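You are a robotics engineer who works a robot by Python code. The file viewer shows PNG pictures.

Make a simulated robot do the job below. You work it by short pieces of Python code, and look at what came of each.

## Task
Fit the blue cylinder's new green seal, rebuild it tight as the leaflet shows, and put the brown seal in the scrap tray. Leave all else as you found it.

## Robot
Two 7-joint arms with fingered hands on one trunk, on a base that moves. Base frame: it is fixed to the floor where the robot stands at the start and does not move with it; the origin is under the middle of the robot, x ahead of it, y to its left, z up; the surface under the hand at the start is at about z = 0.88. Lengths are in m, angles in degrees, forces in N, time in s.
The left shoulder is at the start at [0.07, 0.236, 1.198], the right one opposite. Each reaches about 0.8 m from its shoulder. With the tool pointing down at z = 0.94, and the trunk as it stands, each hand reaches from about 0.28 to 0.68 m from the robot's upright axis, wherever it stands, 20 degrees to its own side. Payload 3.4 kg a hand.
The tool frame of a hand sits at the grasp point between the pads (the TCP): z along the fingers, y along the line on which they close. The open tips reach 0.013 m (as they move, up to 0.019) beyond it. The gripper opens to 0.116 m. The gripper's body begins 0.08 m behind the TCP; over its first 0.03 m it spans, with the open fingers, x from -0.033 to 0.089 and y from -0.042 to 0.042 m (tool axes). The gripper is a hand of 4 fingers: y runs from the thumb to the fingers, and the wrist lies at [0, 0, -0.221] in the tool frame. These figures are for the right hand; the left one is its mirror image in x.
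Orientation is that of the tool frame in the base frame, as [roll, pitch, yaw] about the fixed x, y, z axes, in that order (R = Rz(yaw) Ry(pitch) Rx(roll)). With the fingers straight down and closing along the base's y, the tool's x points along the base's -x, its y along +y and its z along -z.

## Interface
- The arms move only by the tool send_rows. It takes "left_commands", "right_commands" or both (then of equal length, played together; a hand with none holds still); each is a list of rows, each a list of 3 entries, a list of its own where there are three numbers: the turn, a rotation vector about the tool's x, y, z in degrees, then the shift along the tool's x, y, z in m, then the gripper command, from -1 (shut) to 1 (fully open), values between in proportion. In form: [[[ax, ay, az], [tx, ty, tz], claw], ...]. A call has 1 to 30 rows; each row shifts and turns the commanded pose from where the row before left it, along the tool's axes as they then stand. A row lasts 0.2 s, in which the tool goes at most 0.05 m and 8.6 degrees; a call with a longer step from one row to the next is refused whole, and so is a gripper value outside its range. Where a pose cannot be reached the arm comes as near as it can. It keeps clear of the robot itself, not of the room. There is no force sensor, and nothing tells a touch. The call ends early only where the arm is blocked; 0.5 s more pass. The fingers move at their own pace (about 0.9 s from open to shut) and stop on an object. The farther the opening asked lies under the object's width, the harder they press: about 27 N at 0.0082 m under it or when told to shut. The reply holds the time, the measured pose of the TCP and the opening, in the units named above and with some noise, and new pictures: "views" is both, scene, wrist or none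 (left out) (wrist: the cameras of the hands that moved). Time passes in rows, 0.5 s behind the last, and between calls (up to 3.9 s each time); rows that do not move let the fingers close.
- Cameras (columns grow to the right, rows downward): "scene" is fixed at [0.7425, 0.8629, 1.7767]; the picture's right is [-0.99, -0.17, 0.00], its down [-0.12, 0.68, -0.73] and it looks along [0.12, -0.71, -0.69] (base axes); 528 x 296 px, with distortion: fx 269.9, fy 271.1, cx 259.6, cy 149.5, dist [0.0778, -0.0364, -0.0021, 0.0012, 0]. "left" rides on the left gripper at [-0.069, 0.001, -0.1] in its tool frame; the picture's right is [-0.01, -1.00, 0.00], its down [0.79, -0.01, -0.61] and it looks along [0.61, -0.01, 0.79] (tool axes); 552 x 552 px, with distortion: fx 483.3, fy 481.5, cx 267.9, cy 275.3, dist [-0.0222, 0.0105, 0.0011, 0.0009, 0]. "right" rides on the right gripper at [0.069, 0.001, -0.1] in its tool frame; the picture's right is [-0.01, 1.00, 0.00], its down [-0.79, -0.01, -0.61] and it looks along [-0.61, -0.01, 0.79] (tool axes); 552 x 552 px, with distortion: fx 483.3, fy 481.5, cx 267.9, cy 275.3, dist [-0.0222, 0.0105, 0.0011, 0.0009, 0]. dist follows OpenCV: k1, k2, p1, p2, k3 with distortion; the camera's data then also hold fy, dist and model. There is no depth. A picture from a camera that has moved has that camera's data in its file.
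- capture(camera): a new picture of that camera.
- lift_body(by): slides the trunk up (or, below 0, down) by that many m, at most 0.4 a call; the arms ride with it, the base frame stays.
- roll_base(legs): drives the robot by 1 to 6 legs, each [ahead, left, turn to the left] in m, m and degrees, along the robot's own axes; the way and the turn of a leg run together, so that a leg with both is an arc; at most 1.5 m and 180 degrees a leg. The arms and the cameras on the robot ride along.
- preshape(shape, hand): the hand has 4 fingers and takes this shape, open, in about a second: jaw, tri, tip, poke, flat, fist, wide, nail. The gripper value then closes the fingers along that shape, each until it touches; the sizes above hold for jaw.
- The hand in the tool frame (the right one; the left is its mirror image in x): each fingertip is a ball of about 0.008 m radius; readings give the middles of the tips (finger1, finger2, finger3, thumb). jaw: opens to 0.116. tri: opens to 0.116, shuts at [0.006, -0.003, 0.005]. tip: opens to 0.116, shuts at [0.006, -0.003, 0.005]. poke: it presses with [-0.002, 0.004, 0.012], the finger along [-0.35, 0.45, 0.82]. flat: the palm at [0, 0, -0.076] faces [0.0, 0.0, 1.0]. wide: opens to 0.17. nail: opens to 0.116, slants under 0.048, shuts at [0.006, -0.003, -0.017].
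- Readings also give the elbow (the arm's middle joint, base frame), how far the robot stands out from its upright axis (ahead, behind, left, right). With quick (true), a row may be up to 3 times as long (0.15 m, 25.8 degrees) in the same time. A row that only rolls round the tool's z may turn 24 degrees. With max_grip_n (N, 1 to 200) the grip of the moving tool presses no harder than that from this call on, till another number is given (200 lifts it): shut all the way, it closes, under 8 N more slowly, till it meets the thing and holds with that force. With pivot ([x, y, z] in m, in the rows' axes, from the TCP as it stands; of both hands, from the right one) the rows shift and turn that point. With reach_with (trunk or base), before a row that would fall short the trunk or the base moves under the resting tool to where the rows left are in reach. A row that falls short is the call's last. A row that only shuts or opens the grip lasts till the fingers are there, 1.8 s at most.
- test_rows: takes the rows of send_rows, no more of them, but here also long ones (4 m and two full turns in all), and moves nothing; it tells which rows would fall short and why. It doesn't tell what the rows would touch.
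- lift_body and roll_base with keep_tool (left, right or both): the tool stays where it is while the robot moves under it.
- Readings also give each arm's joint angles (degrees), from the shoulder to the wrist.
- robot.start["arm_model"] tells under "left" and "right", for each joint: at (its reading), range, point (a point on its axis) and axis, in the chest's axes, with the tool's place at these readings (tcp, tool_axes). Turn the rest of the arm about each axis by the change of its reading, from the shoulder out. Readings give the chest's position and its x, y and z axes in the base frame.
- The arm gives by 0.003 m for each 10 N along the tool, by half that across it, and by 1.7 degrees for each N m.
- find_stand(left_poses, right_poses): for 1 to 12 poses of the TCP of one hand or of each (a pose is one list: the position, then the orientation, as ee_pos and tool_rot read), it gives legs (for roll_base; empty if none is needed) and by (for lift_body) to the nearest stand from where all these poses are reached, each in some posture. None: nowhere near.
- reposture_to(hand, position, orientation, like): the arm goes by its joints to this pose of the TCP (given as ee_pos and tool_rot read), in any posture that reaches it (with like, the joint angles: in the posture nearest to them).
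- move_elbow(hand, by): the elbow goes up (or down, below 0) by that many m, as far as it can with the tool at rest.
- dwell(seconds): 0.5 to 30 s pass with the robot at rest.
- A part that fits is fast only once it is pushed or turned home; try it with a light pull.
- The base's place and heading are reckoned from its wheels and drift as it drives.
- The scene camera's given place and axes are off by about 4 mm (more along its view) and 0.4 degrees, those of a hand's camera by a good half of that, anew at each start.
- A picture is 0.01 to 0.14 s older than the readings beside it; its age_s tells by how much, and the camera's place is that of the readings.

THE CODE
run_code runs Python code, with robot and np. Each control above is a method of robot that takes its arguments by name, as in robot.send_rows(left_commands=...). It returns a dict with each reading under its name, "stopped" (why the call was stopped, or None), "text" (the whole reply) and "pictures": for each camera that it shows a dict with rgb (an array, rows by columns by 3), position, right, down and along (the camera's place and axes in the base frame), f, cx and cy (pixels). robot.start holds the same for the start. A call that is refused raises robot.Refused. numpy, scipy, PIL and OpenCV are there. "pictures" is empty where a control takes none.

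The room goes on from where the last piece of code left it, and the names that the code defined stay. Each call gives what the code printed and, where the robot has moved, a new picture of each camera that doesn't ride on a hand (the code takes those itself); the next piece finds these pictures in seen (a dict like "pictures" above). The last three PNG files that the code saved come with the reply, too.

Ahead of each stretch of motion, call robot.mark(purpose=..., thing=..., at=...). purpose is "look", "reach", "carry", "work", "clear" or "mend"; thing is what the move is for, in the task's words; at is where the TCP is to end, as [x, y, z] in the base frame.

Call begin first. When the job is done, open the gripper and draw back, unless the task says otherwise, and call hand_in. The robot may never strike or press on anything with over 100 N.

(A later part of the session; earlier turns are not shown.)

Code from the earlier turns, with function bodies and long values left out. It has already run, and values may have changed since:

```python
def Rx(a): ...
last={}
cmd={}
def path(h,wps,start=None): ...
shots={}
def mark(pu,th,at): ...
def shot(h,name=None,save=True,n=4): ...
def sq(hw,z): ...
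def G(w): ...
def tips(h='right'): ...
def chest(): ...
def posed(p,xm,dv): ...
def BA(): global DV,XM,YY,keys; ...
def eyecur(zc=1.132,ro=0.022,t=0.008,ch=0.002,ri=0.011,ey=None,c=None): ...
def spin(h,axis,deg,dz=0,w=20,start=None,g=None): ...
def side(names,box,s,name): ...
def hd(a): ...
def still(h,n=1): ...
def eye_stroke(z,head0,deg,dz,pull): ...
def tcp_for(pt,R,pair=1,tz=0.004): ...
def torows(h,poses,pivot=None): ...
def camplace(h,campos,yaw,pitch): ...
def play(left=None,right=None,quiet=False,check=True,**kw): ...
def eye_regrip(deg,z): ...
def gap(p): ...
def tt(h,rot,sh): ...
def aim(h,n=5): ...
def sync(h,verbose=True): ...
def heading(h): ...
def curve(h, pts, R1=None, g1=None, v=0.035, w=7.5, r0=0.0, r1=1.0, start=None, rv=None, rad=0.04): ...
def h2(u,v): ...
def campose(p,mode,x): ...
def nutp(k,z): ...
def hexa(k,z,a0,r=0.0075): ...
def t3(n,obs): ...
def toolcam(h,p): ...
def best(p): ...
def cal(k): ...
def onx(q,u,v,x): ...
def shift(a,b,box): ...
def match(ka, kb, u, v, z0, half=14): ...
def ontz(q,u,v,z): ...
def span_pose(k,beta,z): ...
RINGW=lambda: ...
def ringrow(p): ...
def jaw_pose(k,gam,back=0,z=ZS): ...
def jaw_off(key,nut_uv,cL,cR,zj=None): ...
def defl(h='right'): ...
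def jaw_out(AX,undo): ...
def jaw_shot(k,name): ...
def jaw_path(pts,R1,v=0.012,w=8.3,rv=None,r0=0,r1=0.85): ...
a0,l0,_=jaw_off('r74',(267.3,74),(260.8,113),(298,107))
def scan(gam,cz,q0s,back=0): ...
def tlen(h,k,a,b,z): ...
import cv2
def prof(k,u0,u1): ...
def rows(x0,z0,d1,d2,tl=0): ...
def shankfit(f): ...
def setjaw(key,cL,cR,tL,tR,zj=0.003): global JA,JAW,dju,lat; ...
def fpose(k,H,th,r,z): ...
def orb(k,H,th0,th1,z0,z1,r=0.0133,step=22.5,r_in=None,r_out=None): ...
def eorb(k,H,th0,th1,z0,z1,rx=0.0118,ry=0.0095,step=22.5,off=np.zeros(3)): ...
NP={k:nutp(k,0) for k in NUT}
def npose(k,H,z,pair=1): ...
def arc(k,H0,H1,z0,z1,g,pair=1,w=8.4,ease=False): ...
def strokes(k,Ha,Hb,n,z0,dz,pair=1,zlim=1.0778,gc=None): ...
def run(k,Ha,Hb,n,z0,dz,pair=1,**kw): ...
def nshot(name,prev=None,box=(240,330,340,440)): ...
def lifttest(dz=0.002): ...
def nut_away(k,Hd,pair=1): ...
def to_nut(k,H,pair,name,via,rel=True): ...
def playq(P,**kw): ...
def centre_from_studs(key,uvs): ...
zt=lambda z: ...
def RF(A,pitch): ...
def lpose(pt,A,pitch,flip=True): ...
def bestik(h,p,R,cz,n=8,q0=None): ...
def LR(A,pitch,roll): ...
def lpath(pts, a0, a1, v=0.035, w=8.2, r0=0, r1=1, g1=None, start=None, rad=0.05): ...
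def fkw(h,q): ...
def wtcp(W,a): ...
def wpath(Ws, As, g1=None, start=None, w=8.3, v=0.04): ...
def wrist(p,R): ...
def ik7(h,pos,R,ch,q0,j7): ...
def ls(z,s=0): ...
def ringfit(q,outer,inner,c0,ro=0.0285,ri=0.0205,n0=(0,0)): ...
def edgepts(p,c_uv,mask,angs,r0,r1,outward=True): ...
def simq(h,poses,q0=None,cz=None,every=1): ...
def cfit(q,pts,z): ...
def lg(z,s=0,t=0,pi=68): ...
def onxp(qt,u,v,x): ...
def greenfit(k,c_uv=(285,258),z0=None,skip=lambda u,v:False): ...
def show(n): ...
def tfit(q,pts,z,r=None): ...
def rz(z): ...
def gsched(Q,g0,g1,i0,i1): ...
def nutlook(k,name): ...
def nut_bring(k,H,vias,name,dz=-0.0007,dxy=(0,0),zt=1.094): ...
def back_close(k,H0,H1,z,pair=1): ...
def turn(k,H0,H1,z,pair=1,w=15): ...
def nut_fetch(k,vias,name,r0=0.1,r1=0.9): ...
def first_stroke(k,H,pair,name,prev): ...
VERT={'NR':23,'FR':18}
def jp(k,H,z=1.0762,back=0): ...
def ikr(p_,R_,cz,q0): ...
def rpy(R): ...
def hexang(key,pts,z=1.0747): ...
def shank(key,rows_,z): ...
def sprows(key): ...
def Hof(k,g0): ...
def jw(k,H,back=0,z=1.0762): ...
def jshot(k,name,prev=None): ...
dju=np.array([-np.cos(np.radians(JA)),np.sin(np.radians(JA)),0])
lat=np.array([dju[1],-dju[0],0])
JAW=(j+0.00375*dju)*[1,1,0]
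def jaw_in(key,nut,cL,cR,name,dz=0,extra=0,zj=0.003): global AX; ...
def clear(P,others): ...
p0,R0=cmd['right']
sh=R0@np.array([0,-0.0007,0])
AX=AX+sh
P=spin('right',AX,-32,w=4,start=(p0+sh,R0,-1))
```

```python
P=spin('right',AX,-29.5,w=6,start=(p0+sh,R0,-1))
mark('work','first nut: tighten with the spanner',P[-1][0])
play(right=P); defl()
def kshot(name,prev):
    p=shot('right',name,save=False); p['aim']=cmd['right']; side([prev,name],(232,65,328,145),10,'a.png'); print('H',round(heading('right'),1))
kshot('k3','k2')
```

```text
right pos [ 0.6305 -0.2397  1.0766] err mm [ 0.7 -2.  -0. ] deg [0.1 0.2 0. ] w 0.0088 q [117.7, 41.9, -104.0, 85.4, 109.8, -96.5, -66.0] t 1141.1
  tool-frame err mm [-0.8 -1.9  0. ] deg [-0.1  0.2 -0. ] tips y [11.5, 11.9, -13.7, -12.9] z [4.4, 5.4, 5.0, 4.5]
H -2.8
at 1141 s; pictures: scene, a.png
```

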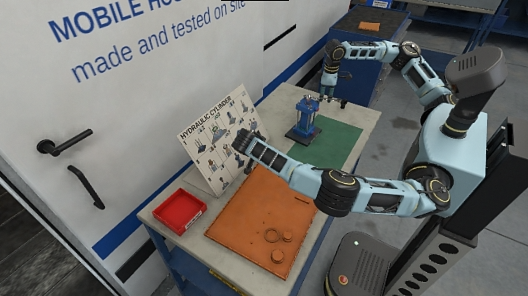

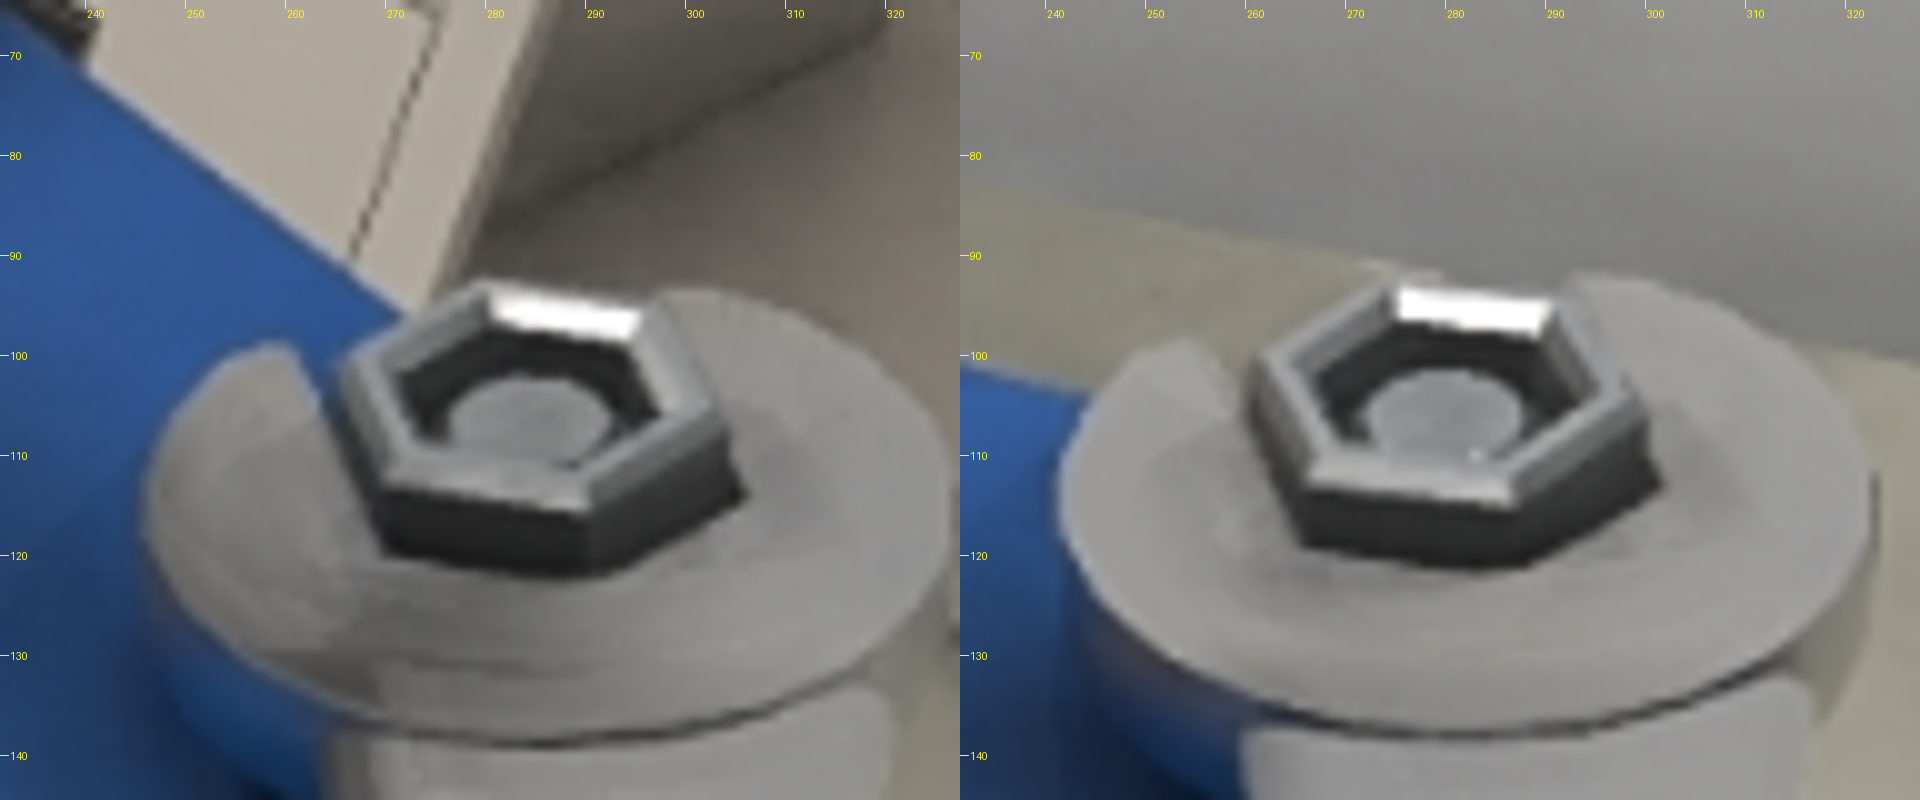

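```python
r_=hexang('k3',[(261.3,100),(275,92.5),(292.5,94),(299.5,104.5),(287,114.5),(266.7,111.7)]); print(r_)
VERT['FR']=r_[0]; JA=14.9; dju=np.array([-np.cos(np.radians(JA)),np.sin(np.radians(JA)),0]); lat=np.array([dju[1],-dju[0],0]); JAW=np.array([-0.0873,0.0005,0])
NP['FR']=np.array([0.7172,-0.2412,0]); ZJ=1.0766
H=Hof('FR',255); print(H)
def jaw_out(AX,undo,d=0.019):
    P=spin('right',AX,undo,w=3); p,R,g=P[-1]
    return P+path('right',[dict(p=p+R@(-dju*d),n=3,ease=False)],start=P[-1])
P=jaw_out(AX,2.5)
P2=spin('right',NP['FR'],H-heading('right')-2.5,w=8.3,start=P[-1])
pe,Re=jp('FR',H,ZJ,0.018); dd=pe-P2[-1][0]; print(dd)
P2=[(p+dd*(i+1)/len(P2),R,g) for i,(p,R,g) in enumerate(P2)]
mark('reach','first nut, next flats',pe)
play(right=P+P2); defl()
jshot('FR','k4','k1')
```

```text
(np.float64(15.4), array([ 0.7179, -0.2415]), np.float64(7.1), np.float64(0.38))
60.50000000000001
[ 6.83184379e-05  1.30633249e-03 -5.00000000e-05]
right pos [ 0.6702 -0.3355  1.0773] err mm [ 0.1 -0.7  0.7] deg [ 0.1  0.4 -0.1] w 0.0085 q [111.3, 35.1, -101.4, 55.9, 104.0, -100.8, -150.9] t 1144.3
  tool-frame err mm [ 0.5 -0.4 -0.7] deg [-0.4  0.1  0.1] tips y [11.5, 11.9, -14.3, -12.9] z [4.4, 5.4, 4.5, 4.5]
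pred nut [[270.9  78.2]] H 60.5
at 1144 s; pictures: scene, a.png
```

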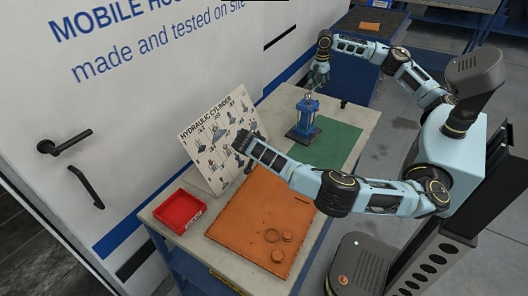

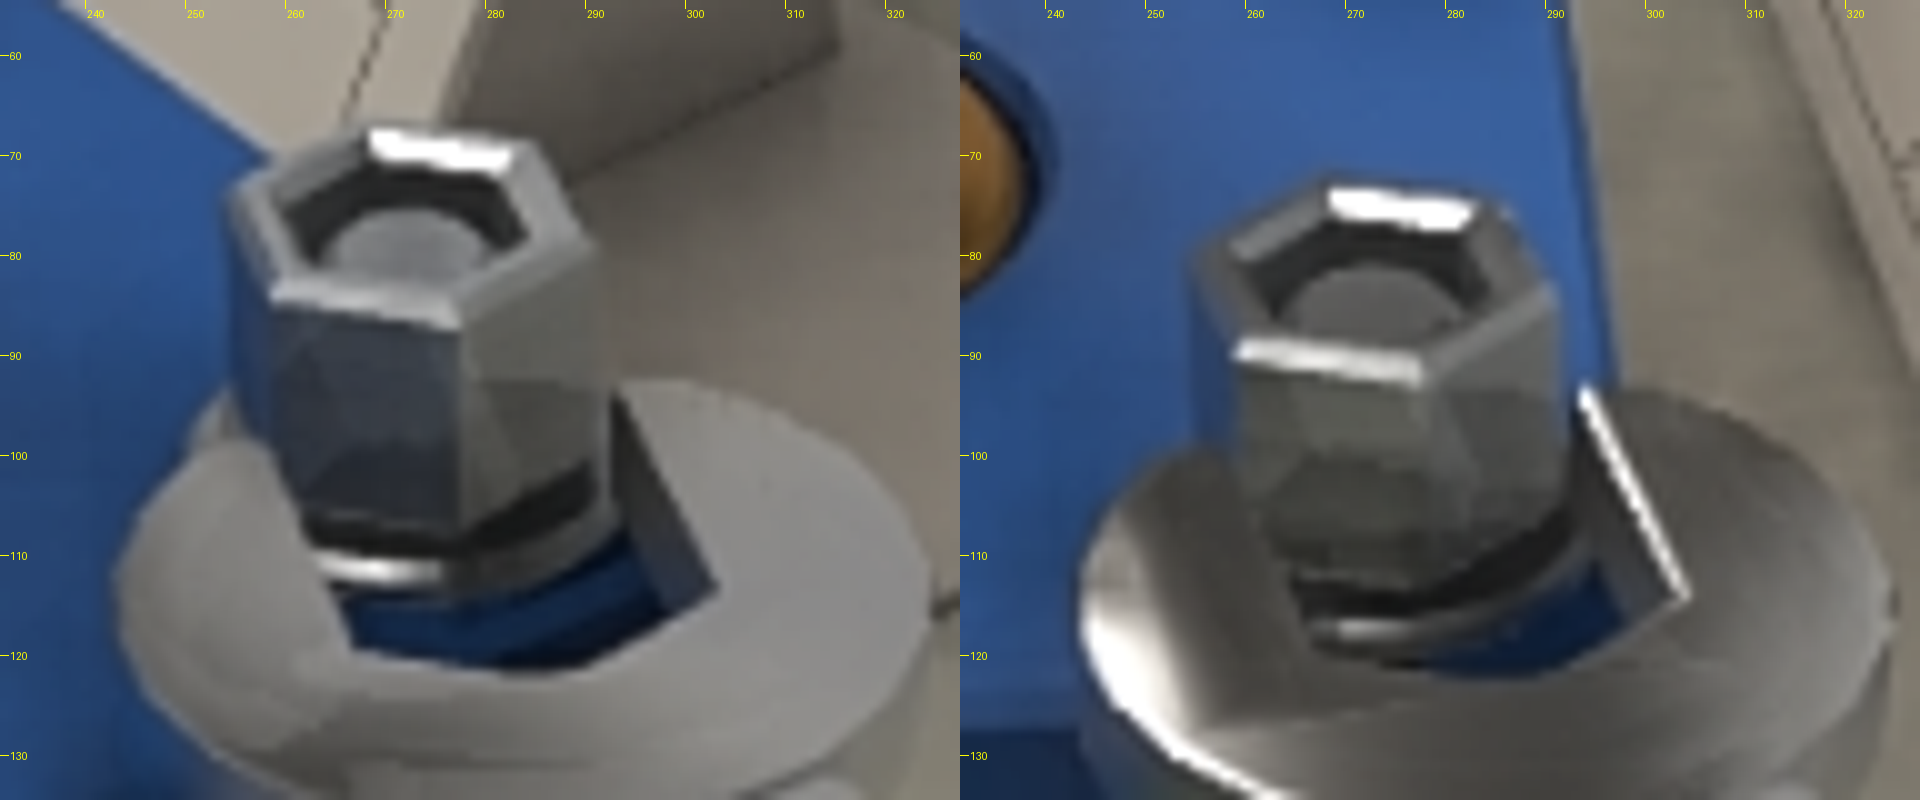

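```python
print(hexang('k4',[(254.5,79.7),(268,72),(285,74),(291.2,84),(277.7,92.3),(259,89.8)]))
l0+=0.0004
jaw_in('k4',(272.6,82),(266.8,119.7),(304,114),'k5',zj=0.0045); print(AX)
```

```text
(np.float64(17.0), array([ 0.7166, -0.2437]), np.float64(7.2), np.float64(0.23))
nut-jaw along 15.7 left -0.34 jaw [-0.0873  0.0007  0.0045]
  tool-frame err mm [ 0.7 -0.4  1.5] deg [-0.   0.2  0.1] tips y [11.5, 11.9, -13.4, -12.9] z [4.4, 5.4, 4.9, 4.5]
[ 0.71673158 -0.24439403  1.0764    ]
at 1146 s; pictures: scene, a.png
```

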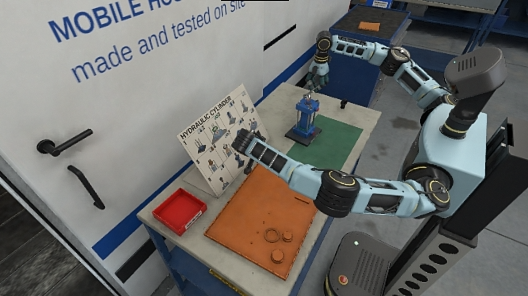

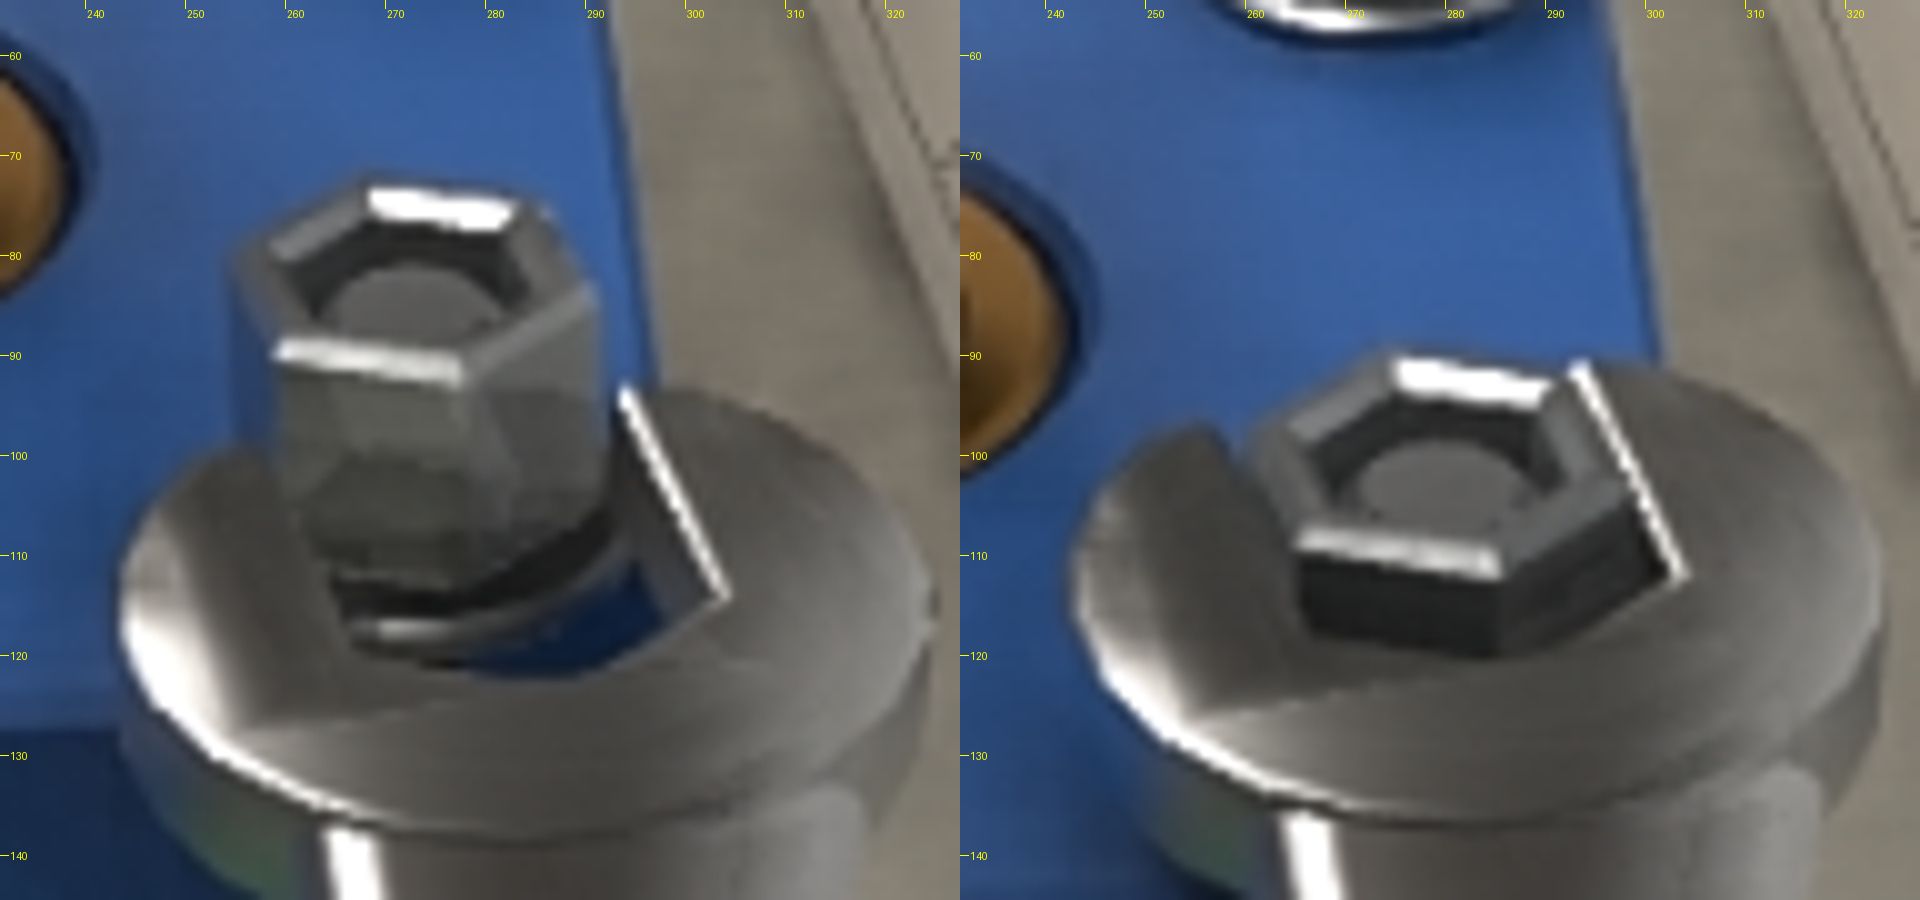

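```python
p0,R0=cmd['right']; sh=R0@(dju*0.0013)+[0,0,0.0007]; AX=np.array([0.7170,-0.2425,0])
P=[(p0+sh,R0,-1)]; P+=spin('right',AX,-22,w=5.5,start=P[-1])
mark('work','first nut: tighten with the spanner',P[-1][0])
play(right=P); defl(); kshot('k6','k5')
q=shot('left','kl1',save=False); q['aim']=cmd['left']; side(['kl0','kl1'],(200,110,360,380),4,'b.png')
```

```text
right pos [ 0.6503 -0.2982  1.0775] err mm [ 1.3 -0.2  0.4] deg [-0.2 -0.   0. ] w 0.0092 q [114.5, 40.6, -102.8, 71.9, 106.2, -98.8, -118.9] t 1147.5
  tool-frame err mm [-0.9 -1.  -0.4] deg [ 0.2  0.1 -0. ] tips y [11.0, 12.1, -14.1, -12.9] z [4.6, 3.6, 5.3, 4.5]
H 38.5
at 1148 s; pictures: scene, a.png, b.png
```

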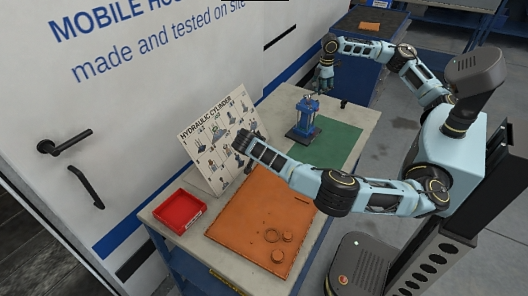

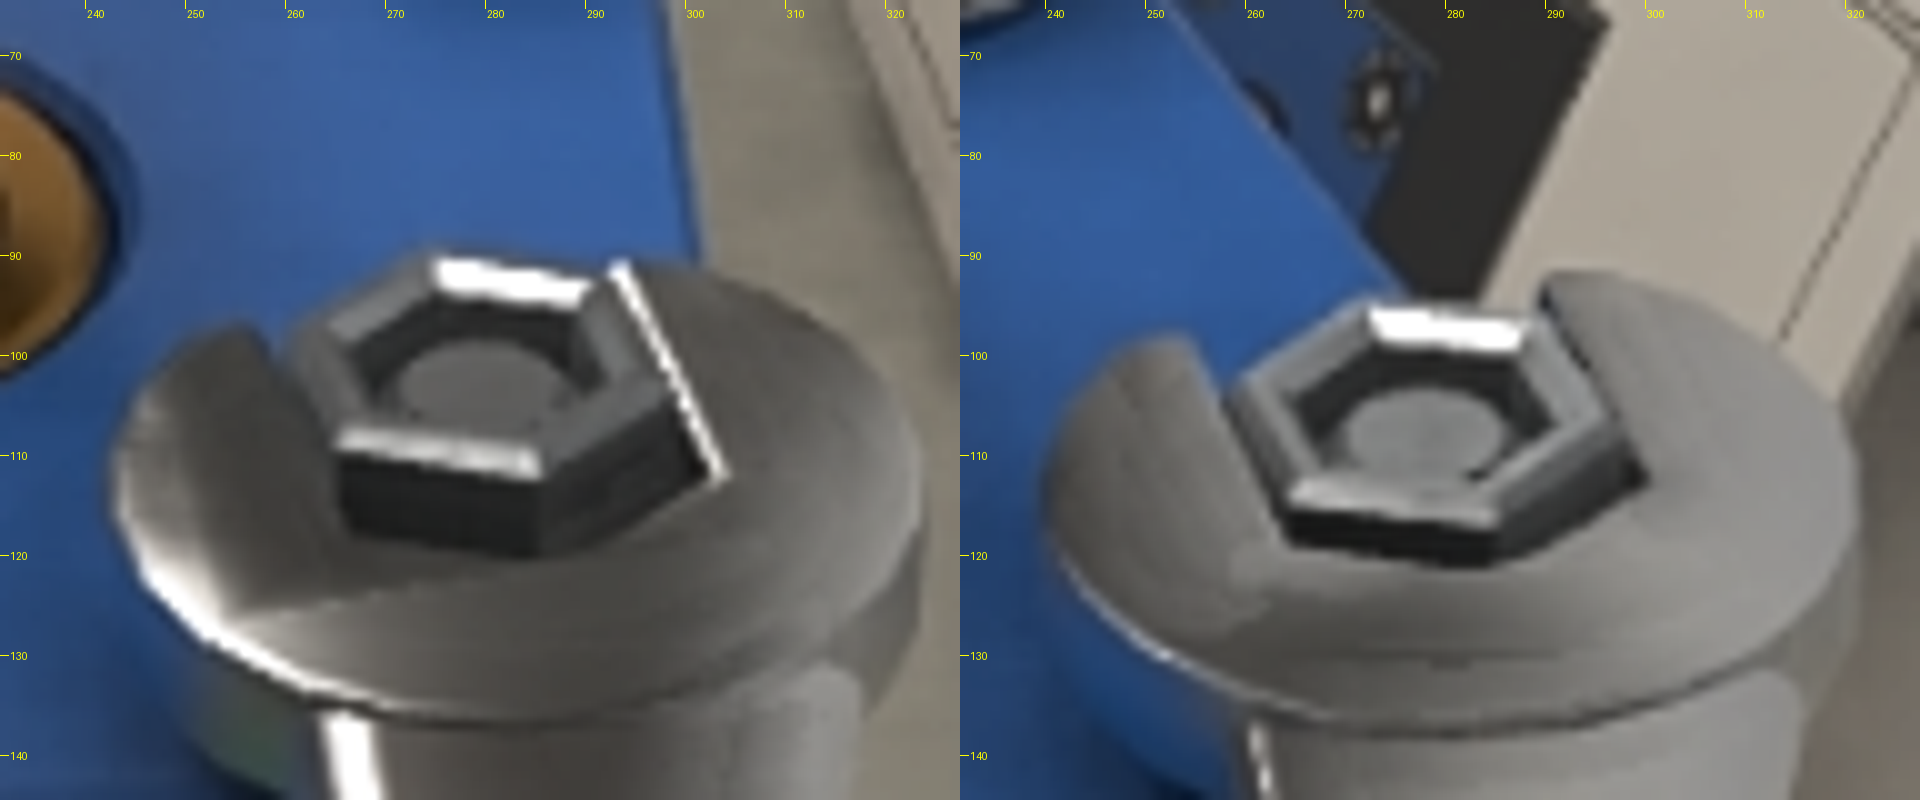

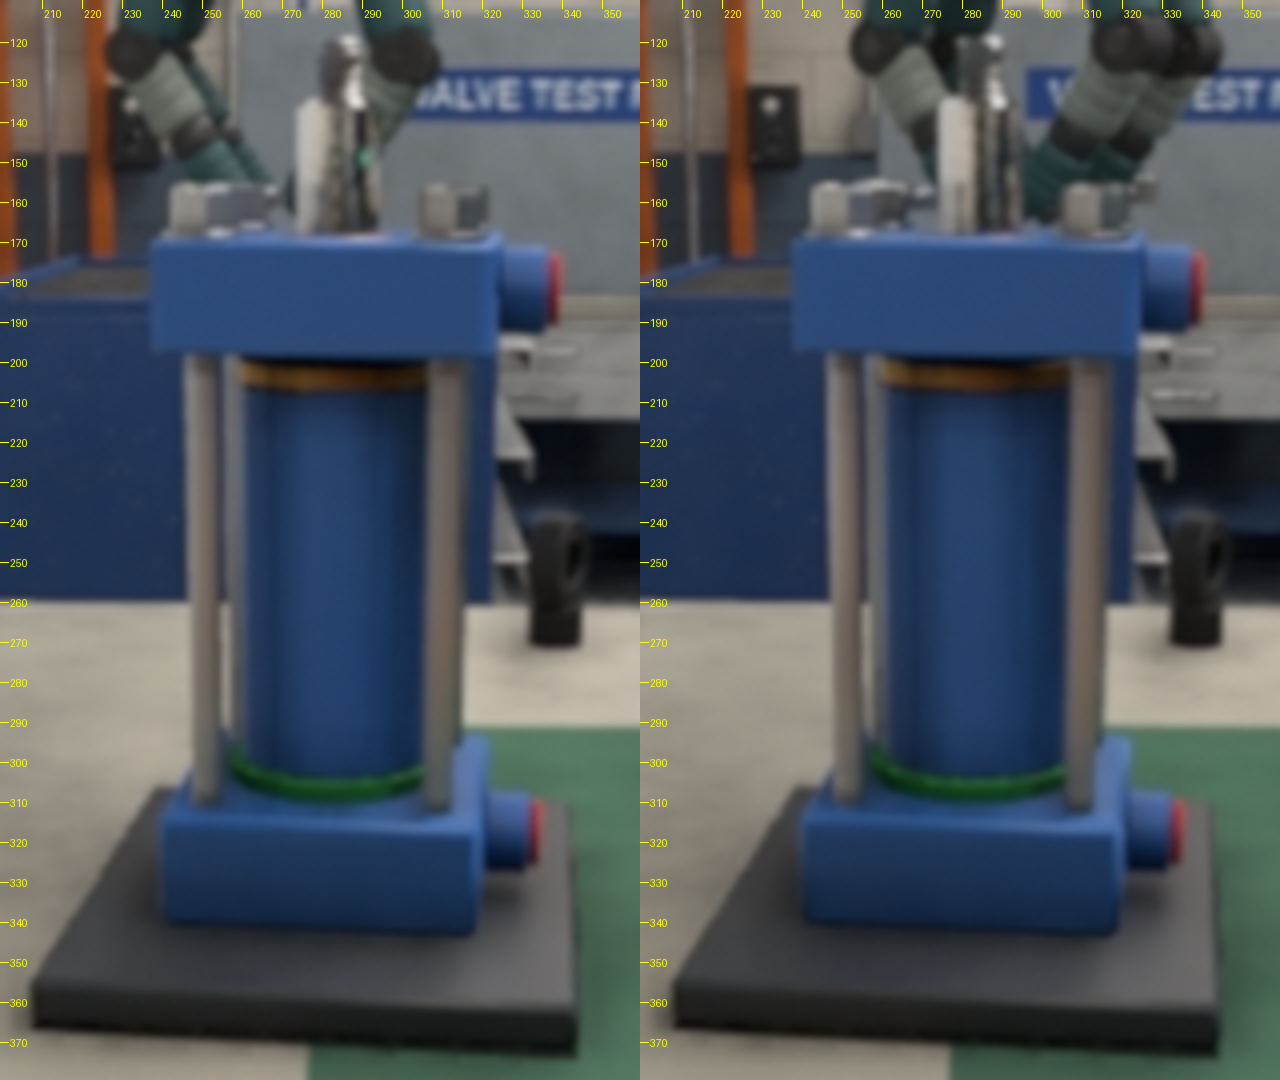

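```python
print(hexang('k6',[(258.5,102.5),(272,93.8),(289.5,95.5),(297.5,106.5),(285,116.5),(264.5,113.8)]))
p0,R0=cmd['right']
P=spin('right',AX+[0,0.0005,0],-12,w=4,dz=-0.0005)
play(right=P); defl(); kshot('k7','k6')
def lshot(name,prev='kl0'):
    q=shot('left',name,save=False); q['aim']=cmd['left']
    a=shots[prev]['rgb'].mean(2).astype(np.float32); b=q['rgb'].mean(2).astype(np.float32)
    out=[]
    for nm,(x0,y0,x1,y1) in dict(head=(232,172,342,215),plate=(200,335,350,380),bg=(330,40,440,120)).items():
        W=np.eye(2,3,dtype=np.float32); W[:,2]=x0,y0
        try: _,W=cv2.findTransformECC(a[y0:y1,x0:x1],b,W,cv2.MOTION_TRANSLATION,(3,100,1e-6),None,3); out.append((nm,(W[:,2]-[x0,y0]).round(2).tolist()))
        except Exception as e: out.append((nm,None))
    print(out)
lshot('kl2')
```

```text
(np.float64(58.3), array([ 0.7171, -0.2412]), np.float64(7.3), np.float64(0.4))
right pos [ 0.6405 -0.2845  1.077 ] err mm [ 1.7 -1.9  0.4] deg [-0.  -0.   0.1] w 0.0091 q [115.2, 42.6, -102.5, 77.5, 106.7, -98.5, -103.3] t 1148.8
  tool-frame err mm [-0.7 -2.4 -0.4] deg [ 0.  -0.  -0.1] tips y [9.3, 12.1, -14.1, -14.1] z [4.0, 4.0, 5.3, 5.1]
H 26.5
[('head', [0.57, -0.17]), ('plate', [0.51, -0.15]), ('bg', [2.57, -0.13])]
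at 1149 s; pictures: scene, a.png
```

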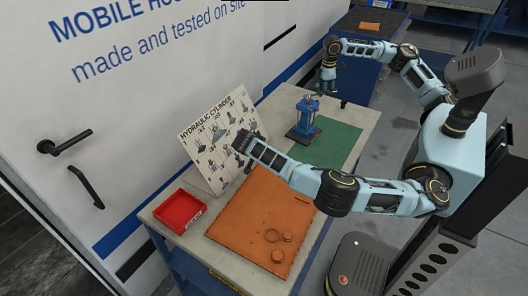

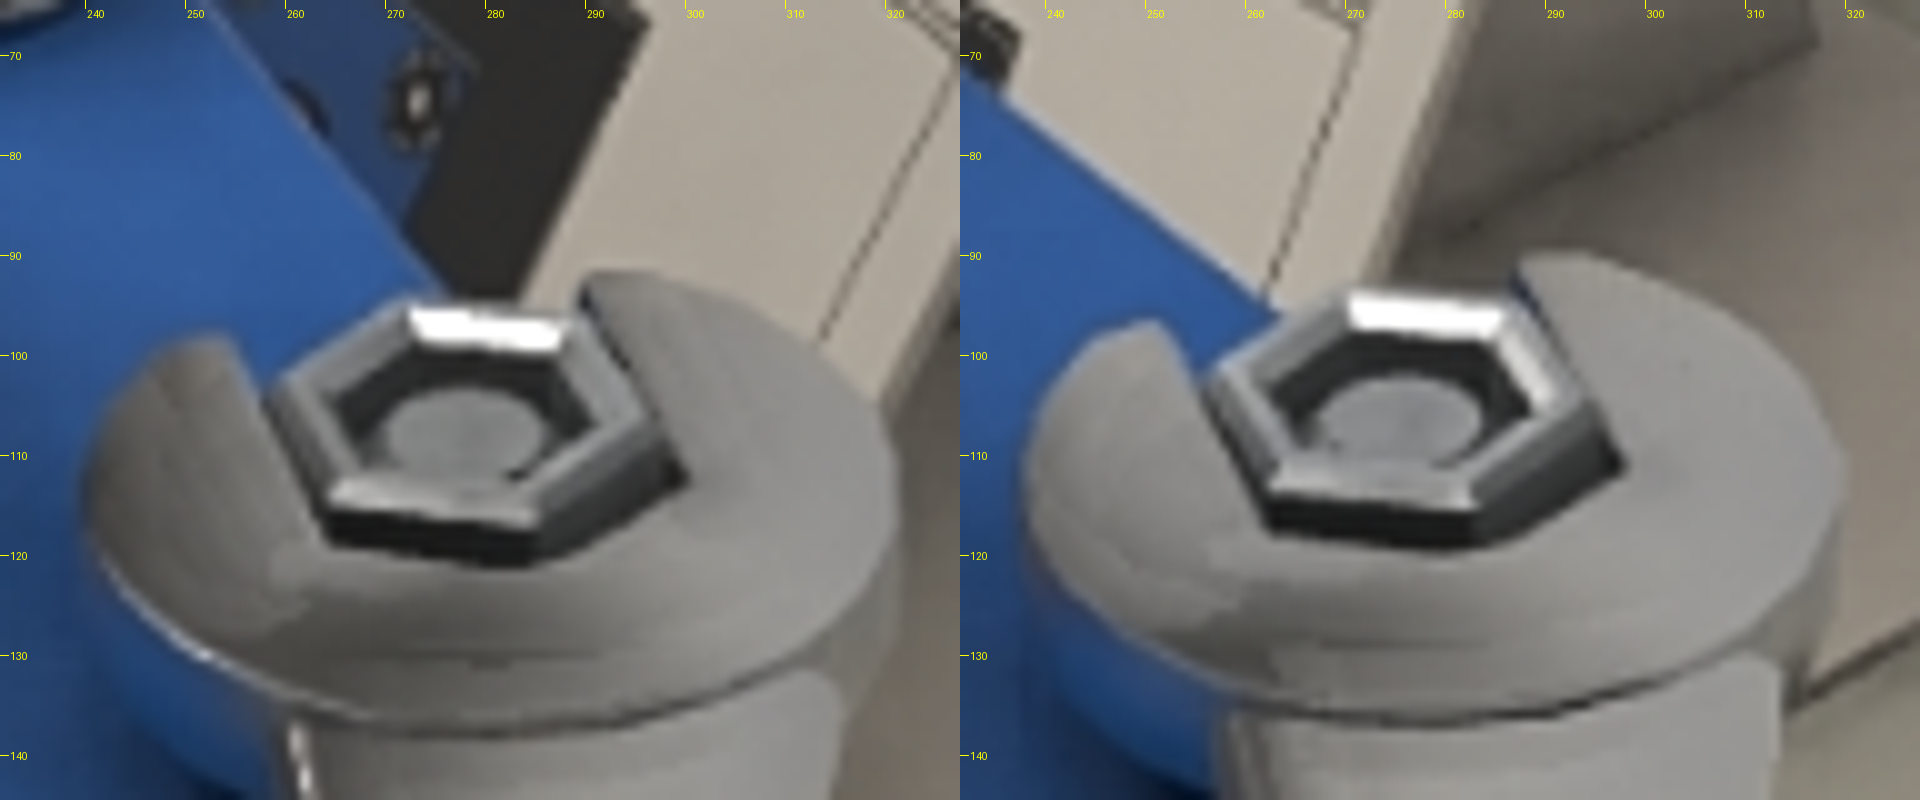

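```python
print(hexang('k7',[(256,101.5),(269.5,92.5),(287.5,94),(295,104.8),(282.5,114.8),(262.3,113)]))
P=spin('right',AX+[0,0.001,0],-10,w=4)
play(right=P); defl(); kshot('k8','k7'); lshot('kl3')
```

```text
(np.float64(47.3), array([ 0.7168, -0.241 ]), np.float64(7.3), np.float64(0.35))
right pos [ 0.6339 -0.2714  1.0764] err mm [ 1.  -3.  -0.2] deg [ 0.2 -0.   0.1] w 0.0093 q [117.3, 43.1, -104.4, 80.9, 108.7, -97.5, -90.9] t 1149.9
  tool-frame err mm [-0.1 -3.2  0.2] deg [-0.2 -0.1 -0.1] tips y [9.3, 11.9, -14.1, -14.1] z [4.0, 3.0, 5.3, 5.1]
H 16.5
[('head', [0.68, -0.26]), ('plate', [0.75, -0.29]), ('bg', [2.48, -0.06])]
at 1150 s; pictures: scene, a.png
```

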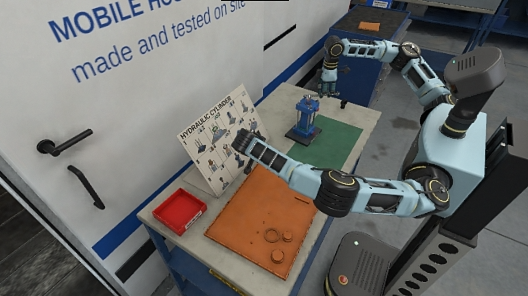

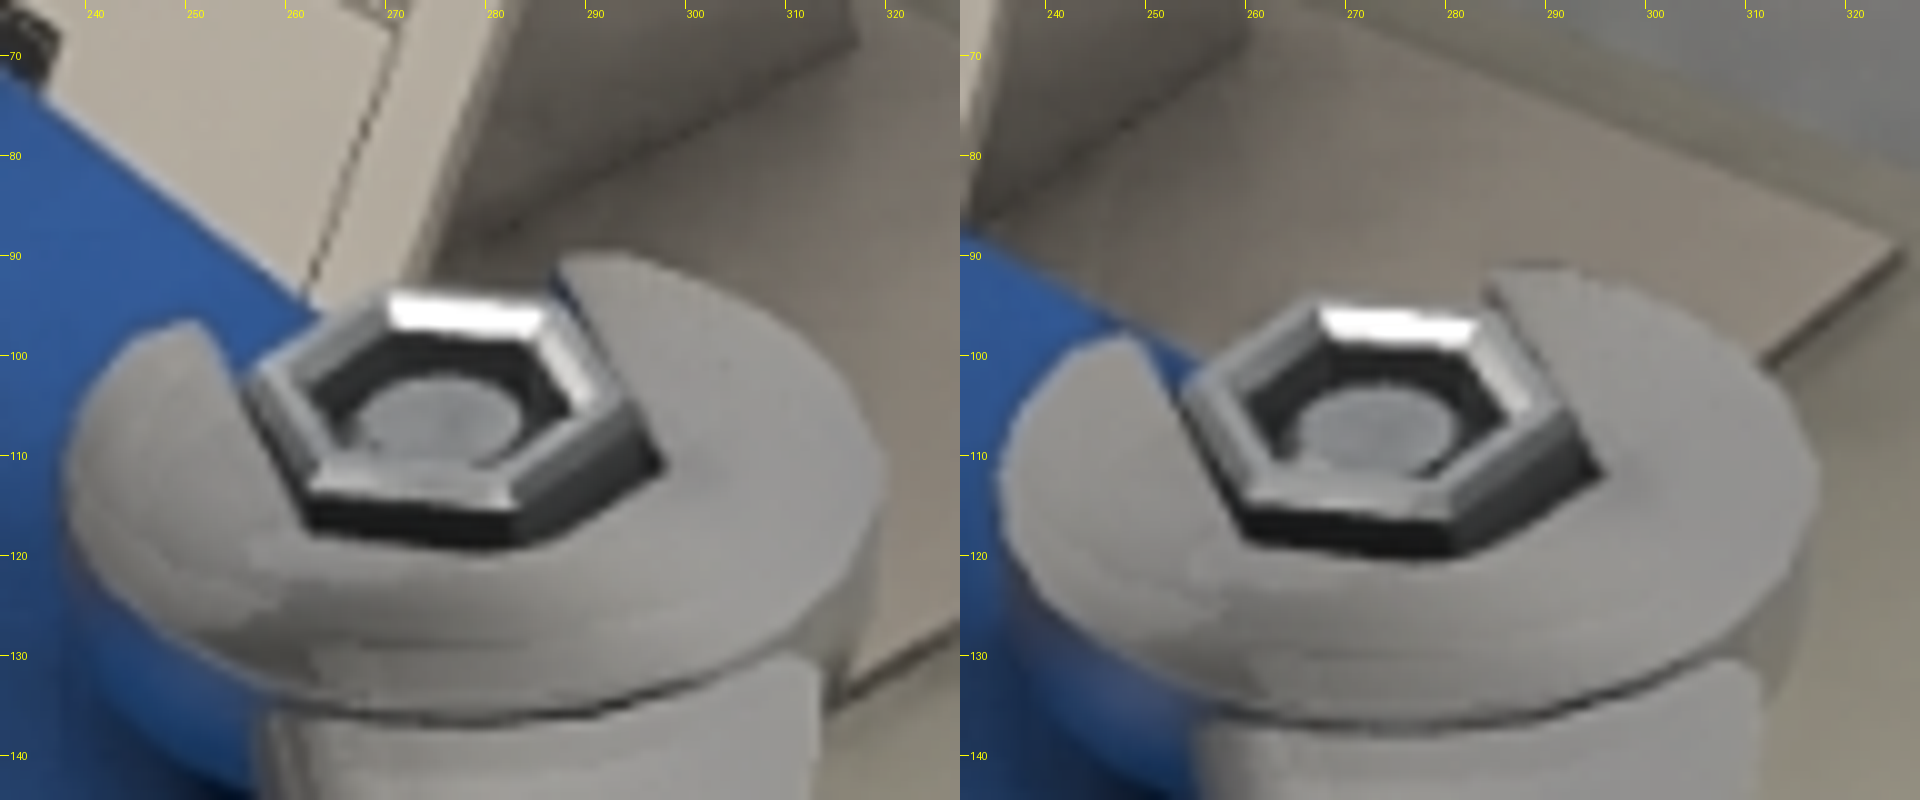

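```python
print(hexang('k8',[(253.7,102.8),(266.8,93.5),(284.5,94.8),(292.5,105.5),(280.3,115.8),(260,114.2)]))
P=spin('right',AX+[0,0.001,0],-10,w=4)
play(right=P); defl(); kshot('k9','k8'); lshot('kl4')
```

```text
(np.float64(38.4), array([ 0.7157, -0.241 ]), np.float64(7.2), np.float64(0.41))
right pos [ 0.6313 -0.2564  1.0768] err mm [ 1.8 -3.   0.2] deg [-0.   0.1  0. ] w 0.0092 q [117.8, 42.8, -104.2, 83.6, 109.2, -97.2, -78.0] t 1151.2
  tool-frame err mm [-1.5 -3.2 -0.2] deg [ 0.   0.1 -0. ] tips y [9.3, 11.9, -14.1, -14.1] z [4.0, 3.0, 5.3, 5.1]
H 6.5
[('head', [0.59, -0.32]), ('plate', [0.6, 0.07]), ('bg', [3.03, -0.38])]
at 1151 s; pictures: scene, a.png
```

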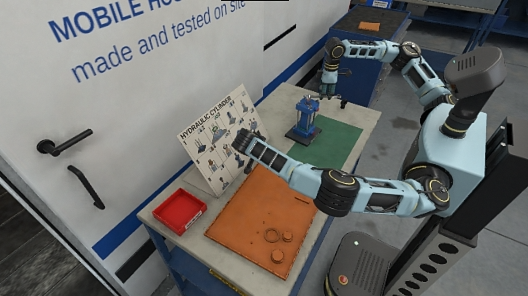

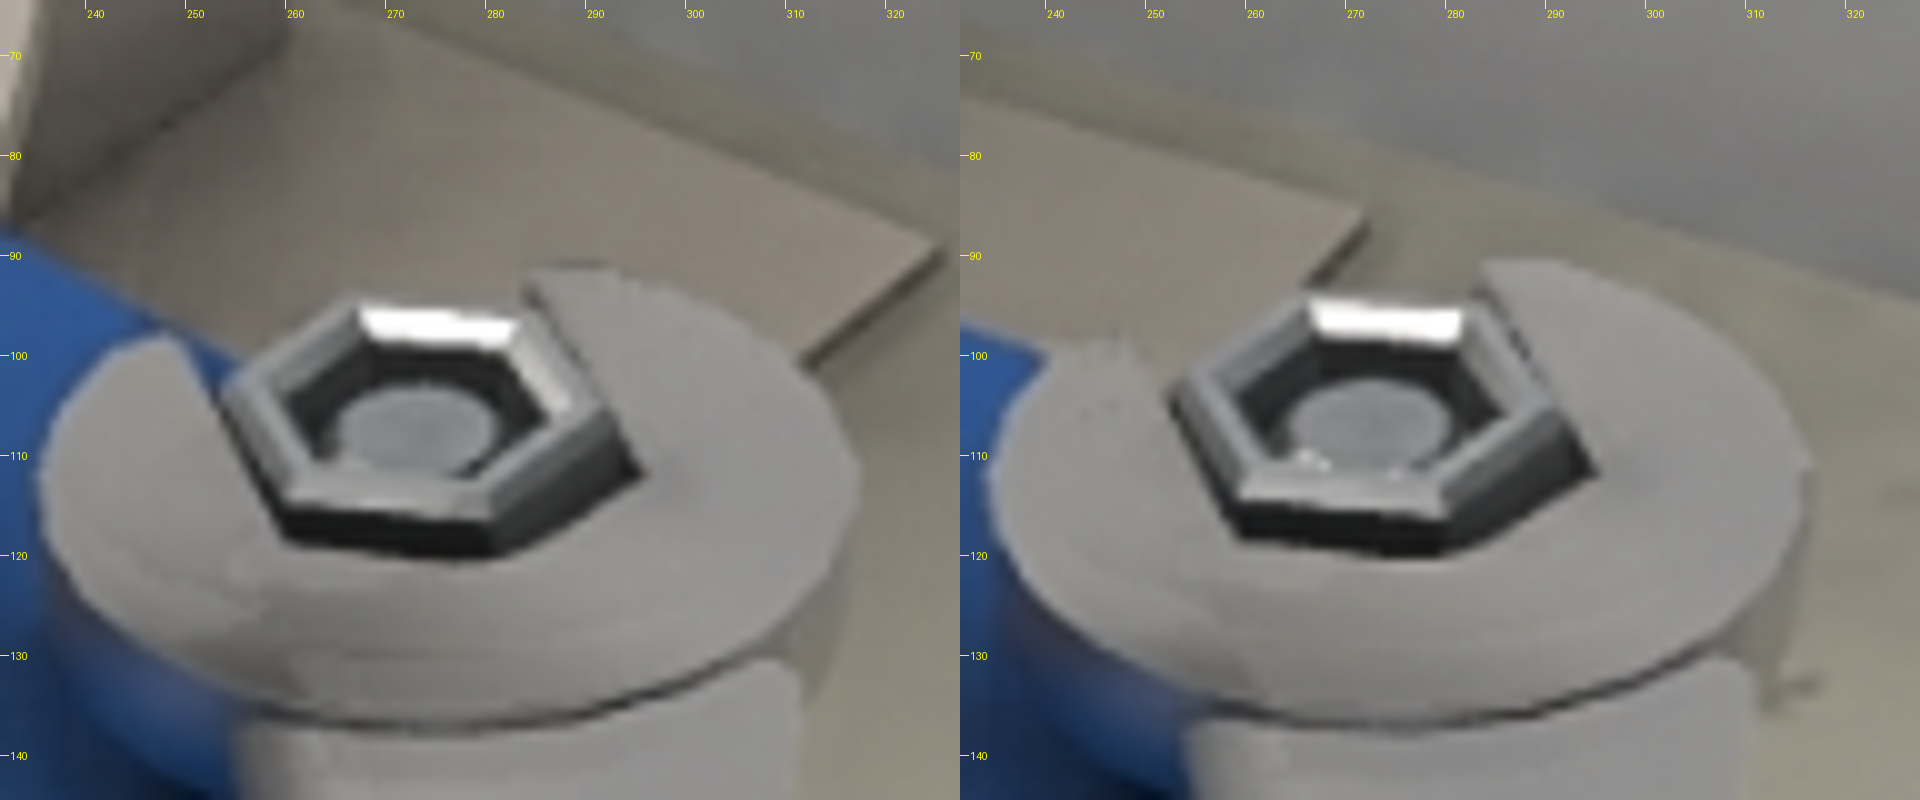

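```python
print(hexang('k9',[(252.7,102.5),(265.8,93),(283.3,94),(291.5,105),(279.5,115.5),(259,114)]))
P=spin('right',AX+[0,0.001,0],-9.5,w=4); clear(P,['NR'])
play(right=P); defl(); kshot('k10','k9'); lshot('kl5')
```

```text
(np.float64(29.1), array([ 0.7163, -0.2404]), np.float64(7.3), np.float64(0.49))
4.9 [('NR', np.float64(12.4), np.float64(16.4))]
1.7 [('NR', np.float64(9.3), np.float64(13.7))]
-1.4 [('NR', np.float64(6.4), np.float64(10.8))]
-3.0 [('NR', np.float64(5.0), np.float64(9.4))]
right pos [ 0.6289 -0.2433  1.076 ] err mm [ 0.2 -4.5 -0.6] deg [0.1 0.4 0.2] w 0.0101 q [117.9, 42.0, -104.1, 85.1, 109.9, -96.9, -66.4] t 1152.5
  tool-frame err mm [-0.4 -4.5  0.6] deg [-0.1  0.4 -0.2] tips y [9.3, 11.9, -14.1, -14.1] z [4.0, 3.0, 5.3, 5.1]
H -3.0
[('head', [0.45, -0.23]), ('plate', [0.49, 0.35]), ('bg', [53.63, 1.13])]
at 1152 s; pictures: scene, a.png
```

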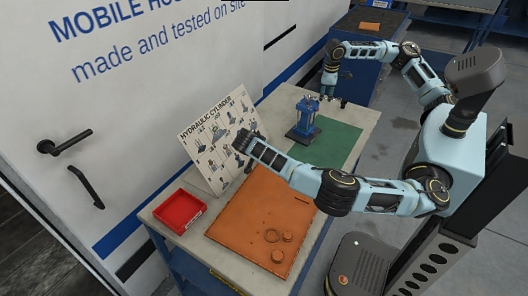

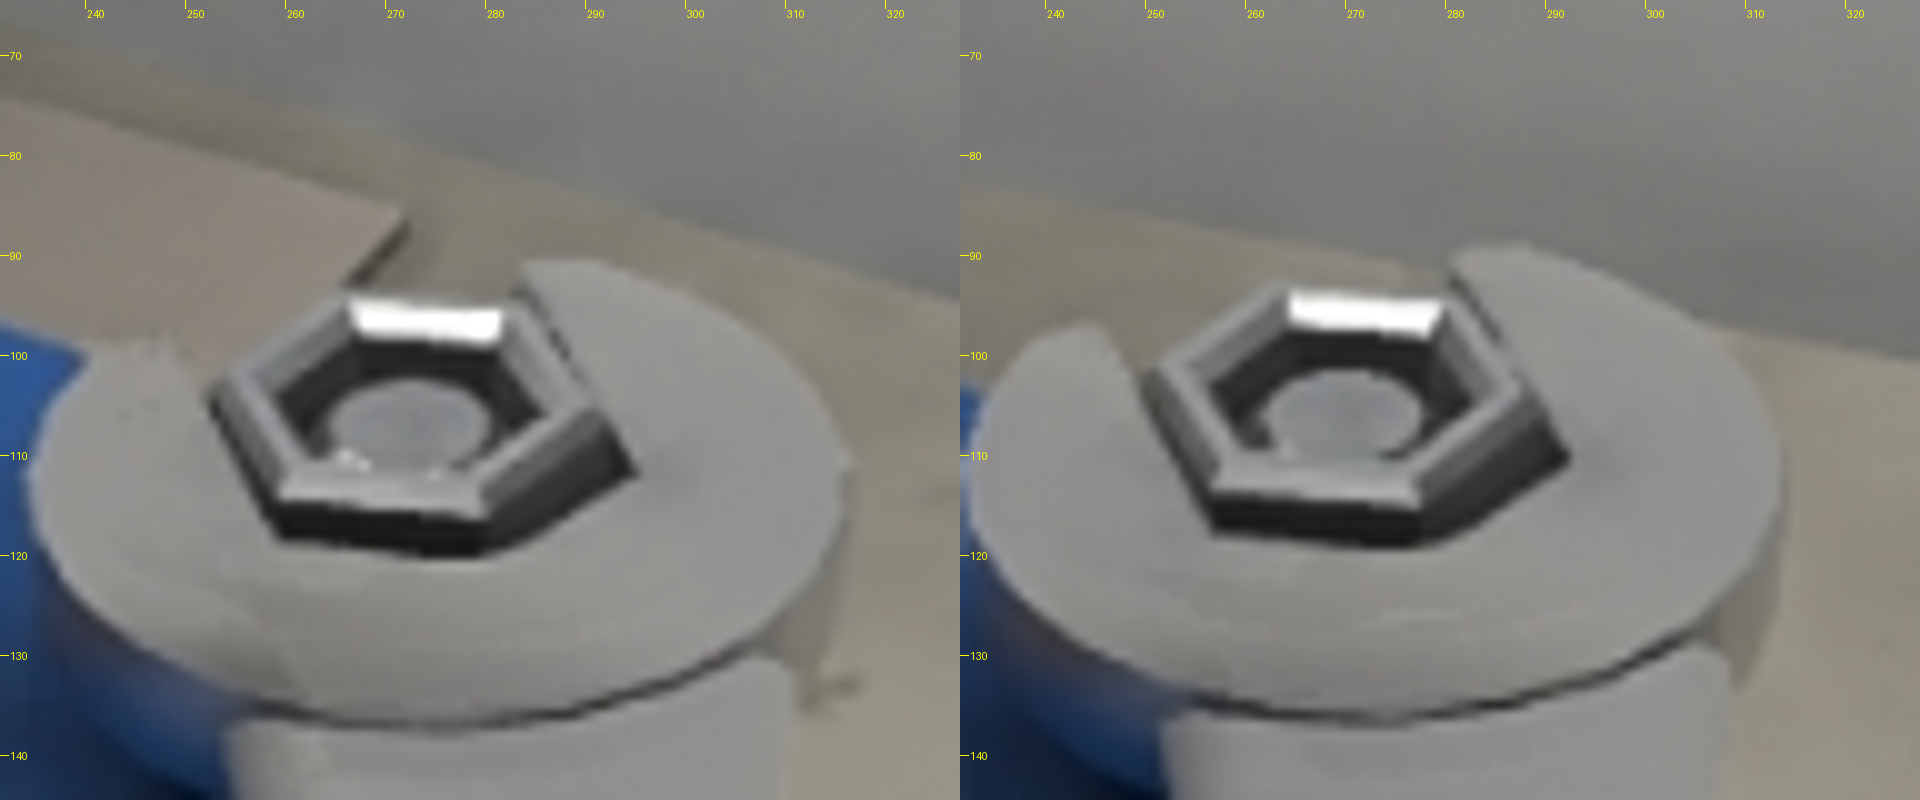

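```python
print(hexang('k10',[(250,101.5),(263.3,92.3),(281,93.2),(289,104),(277,114.5),(256.3,113.2)]))
import linecache
ks=[k for k in linecache.cache if k.startswith('<')]
print(len(ks),ks[:3],ks[-3:])
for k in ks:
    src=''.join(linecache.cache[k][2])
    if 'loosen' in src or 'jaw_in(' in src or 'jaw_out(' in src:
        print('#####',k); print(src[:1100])
```

```text
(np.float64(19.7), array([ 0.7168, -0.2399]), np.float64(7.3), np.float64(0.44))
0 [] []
at 1152 s; pictures: none, as the robot has not moved
```

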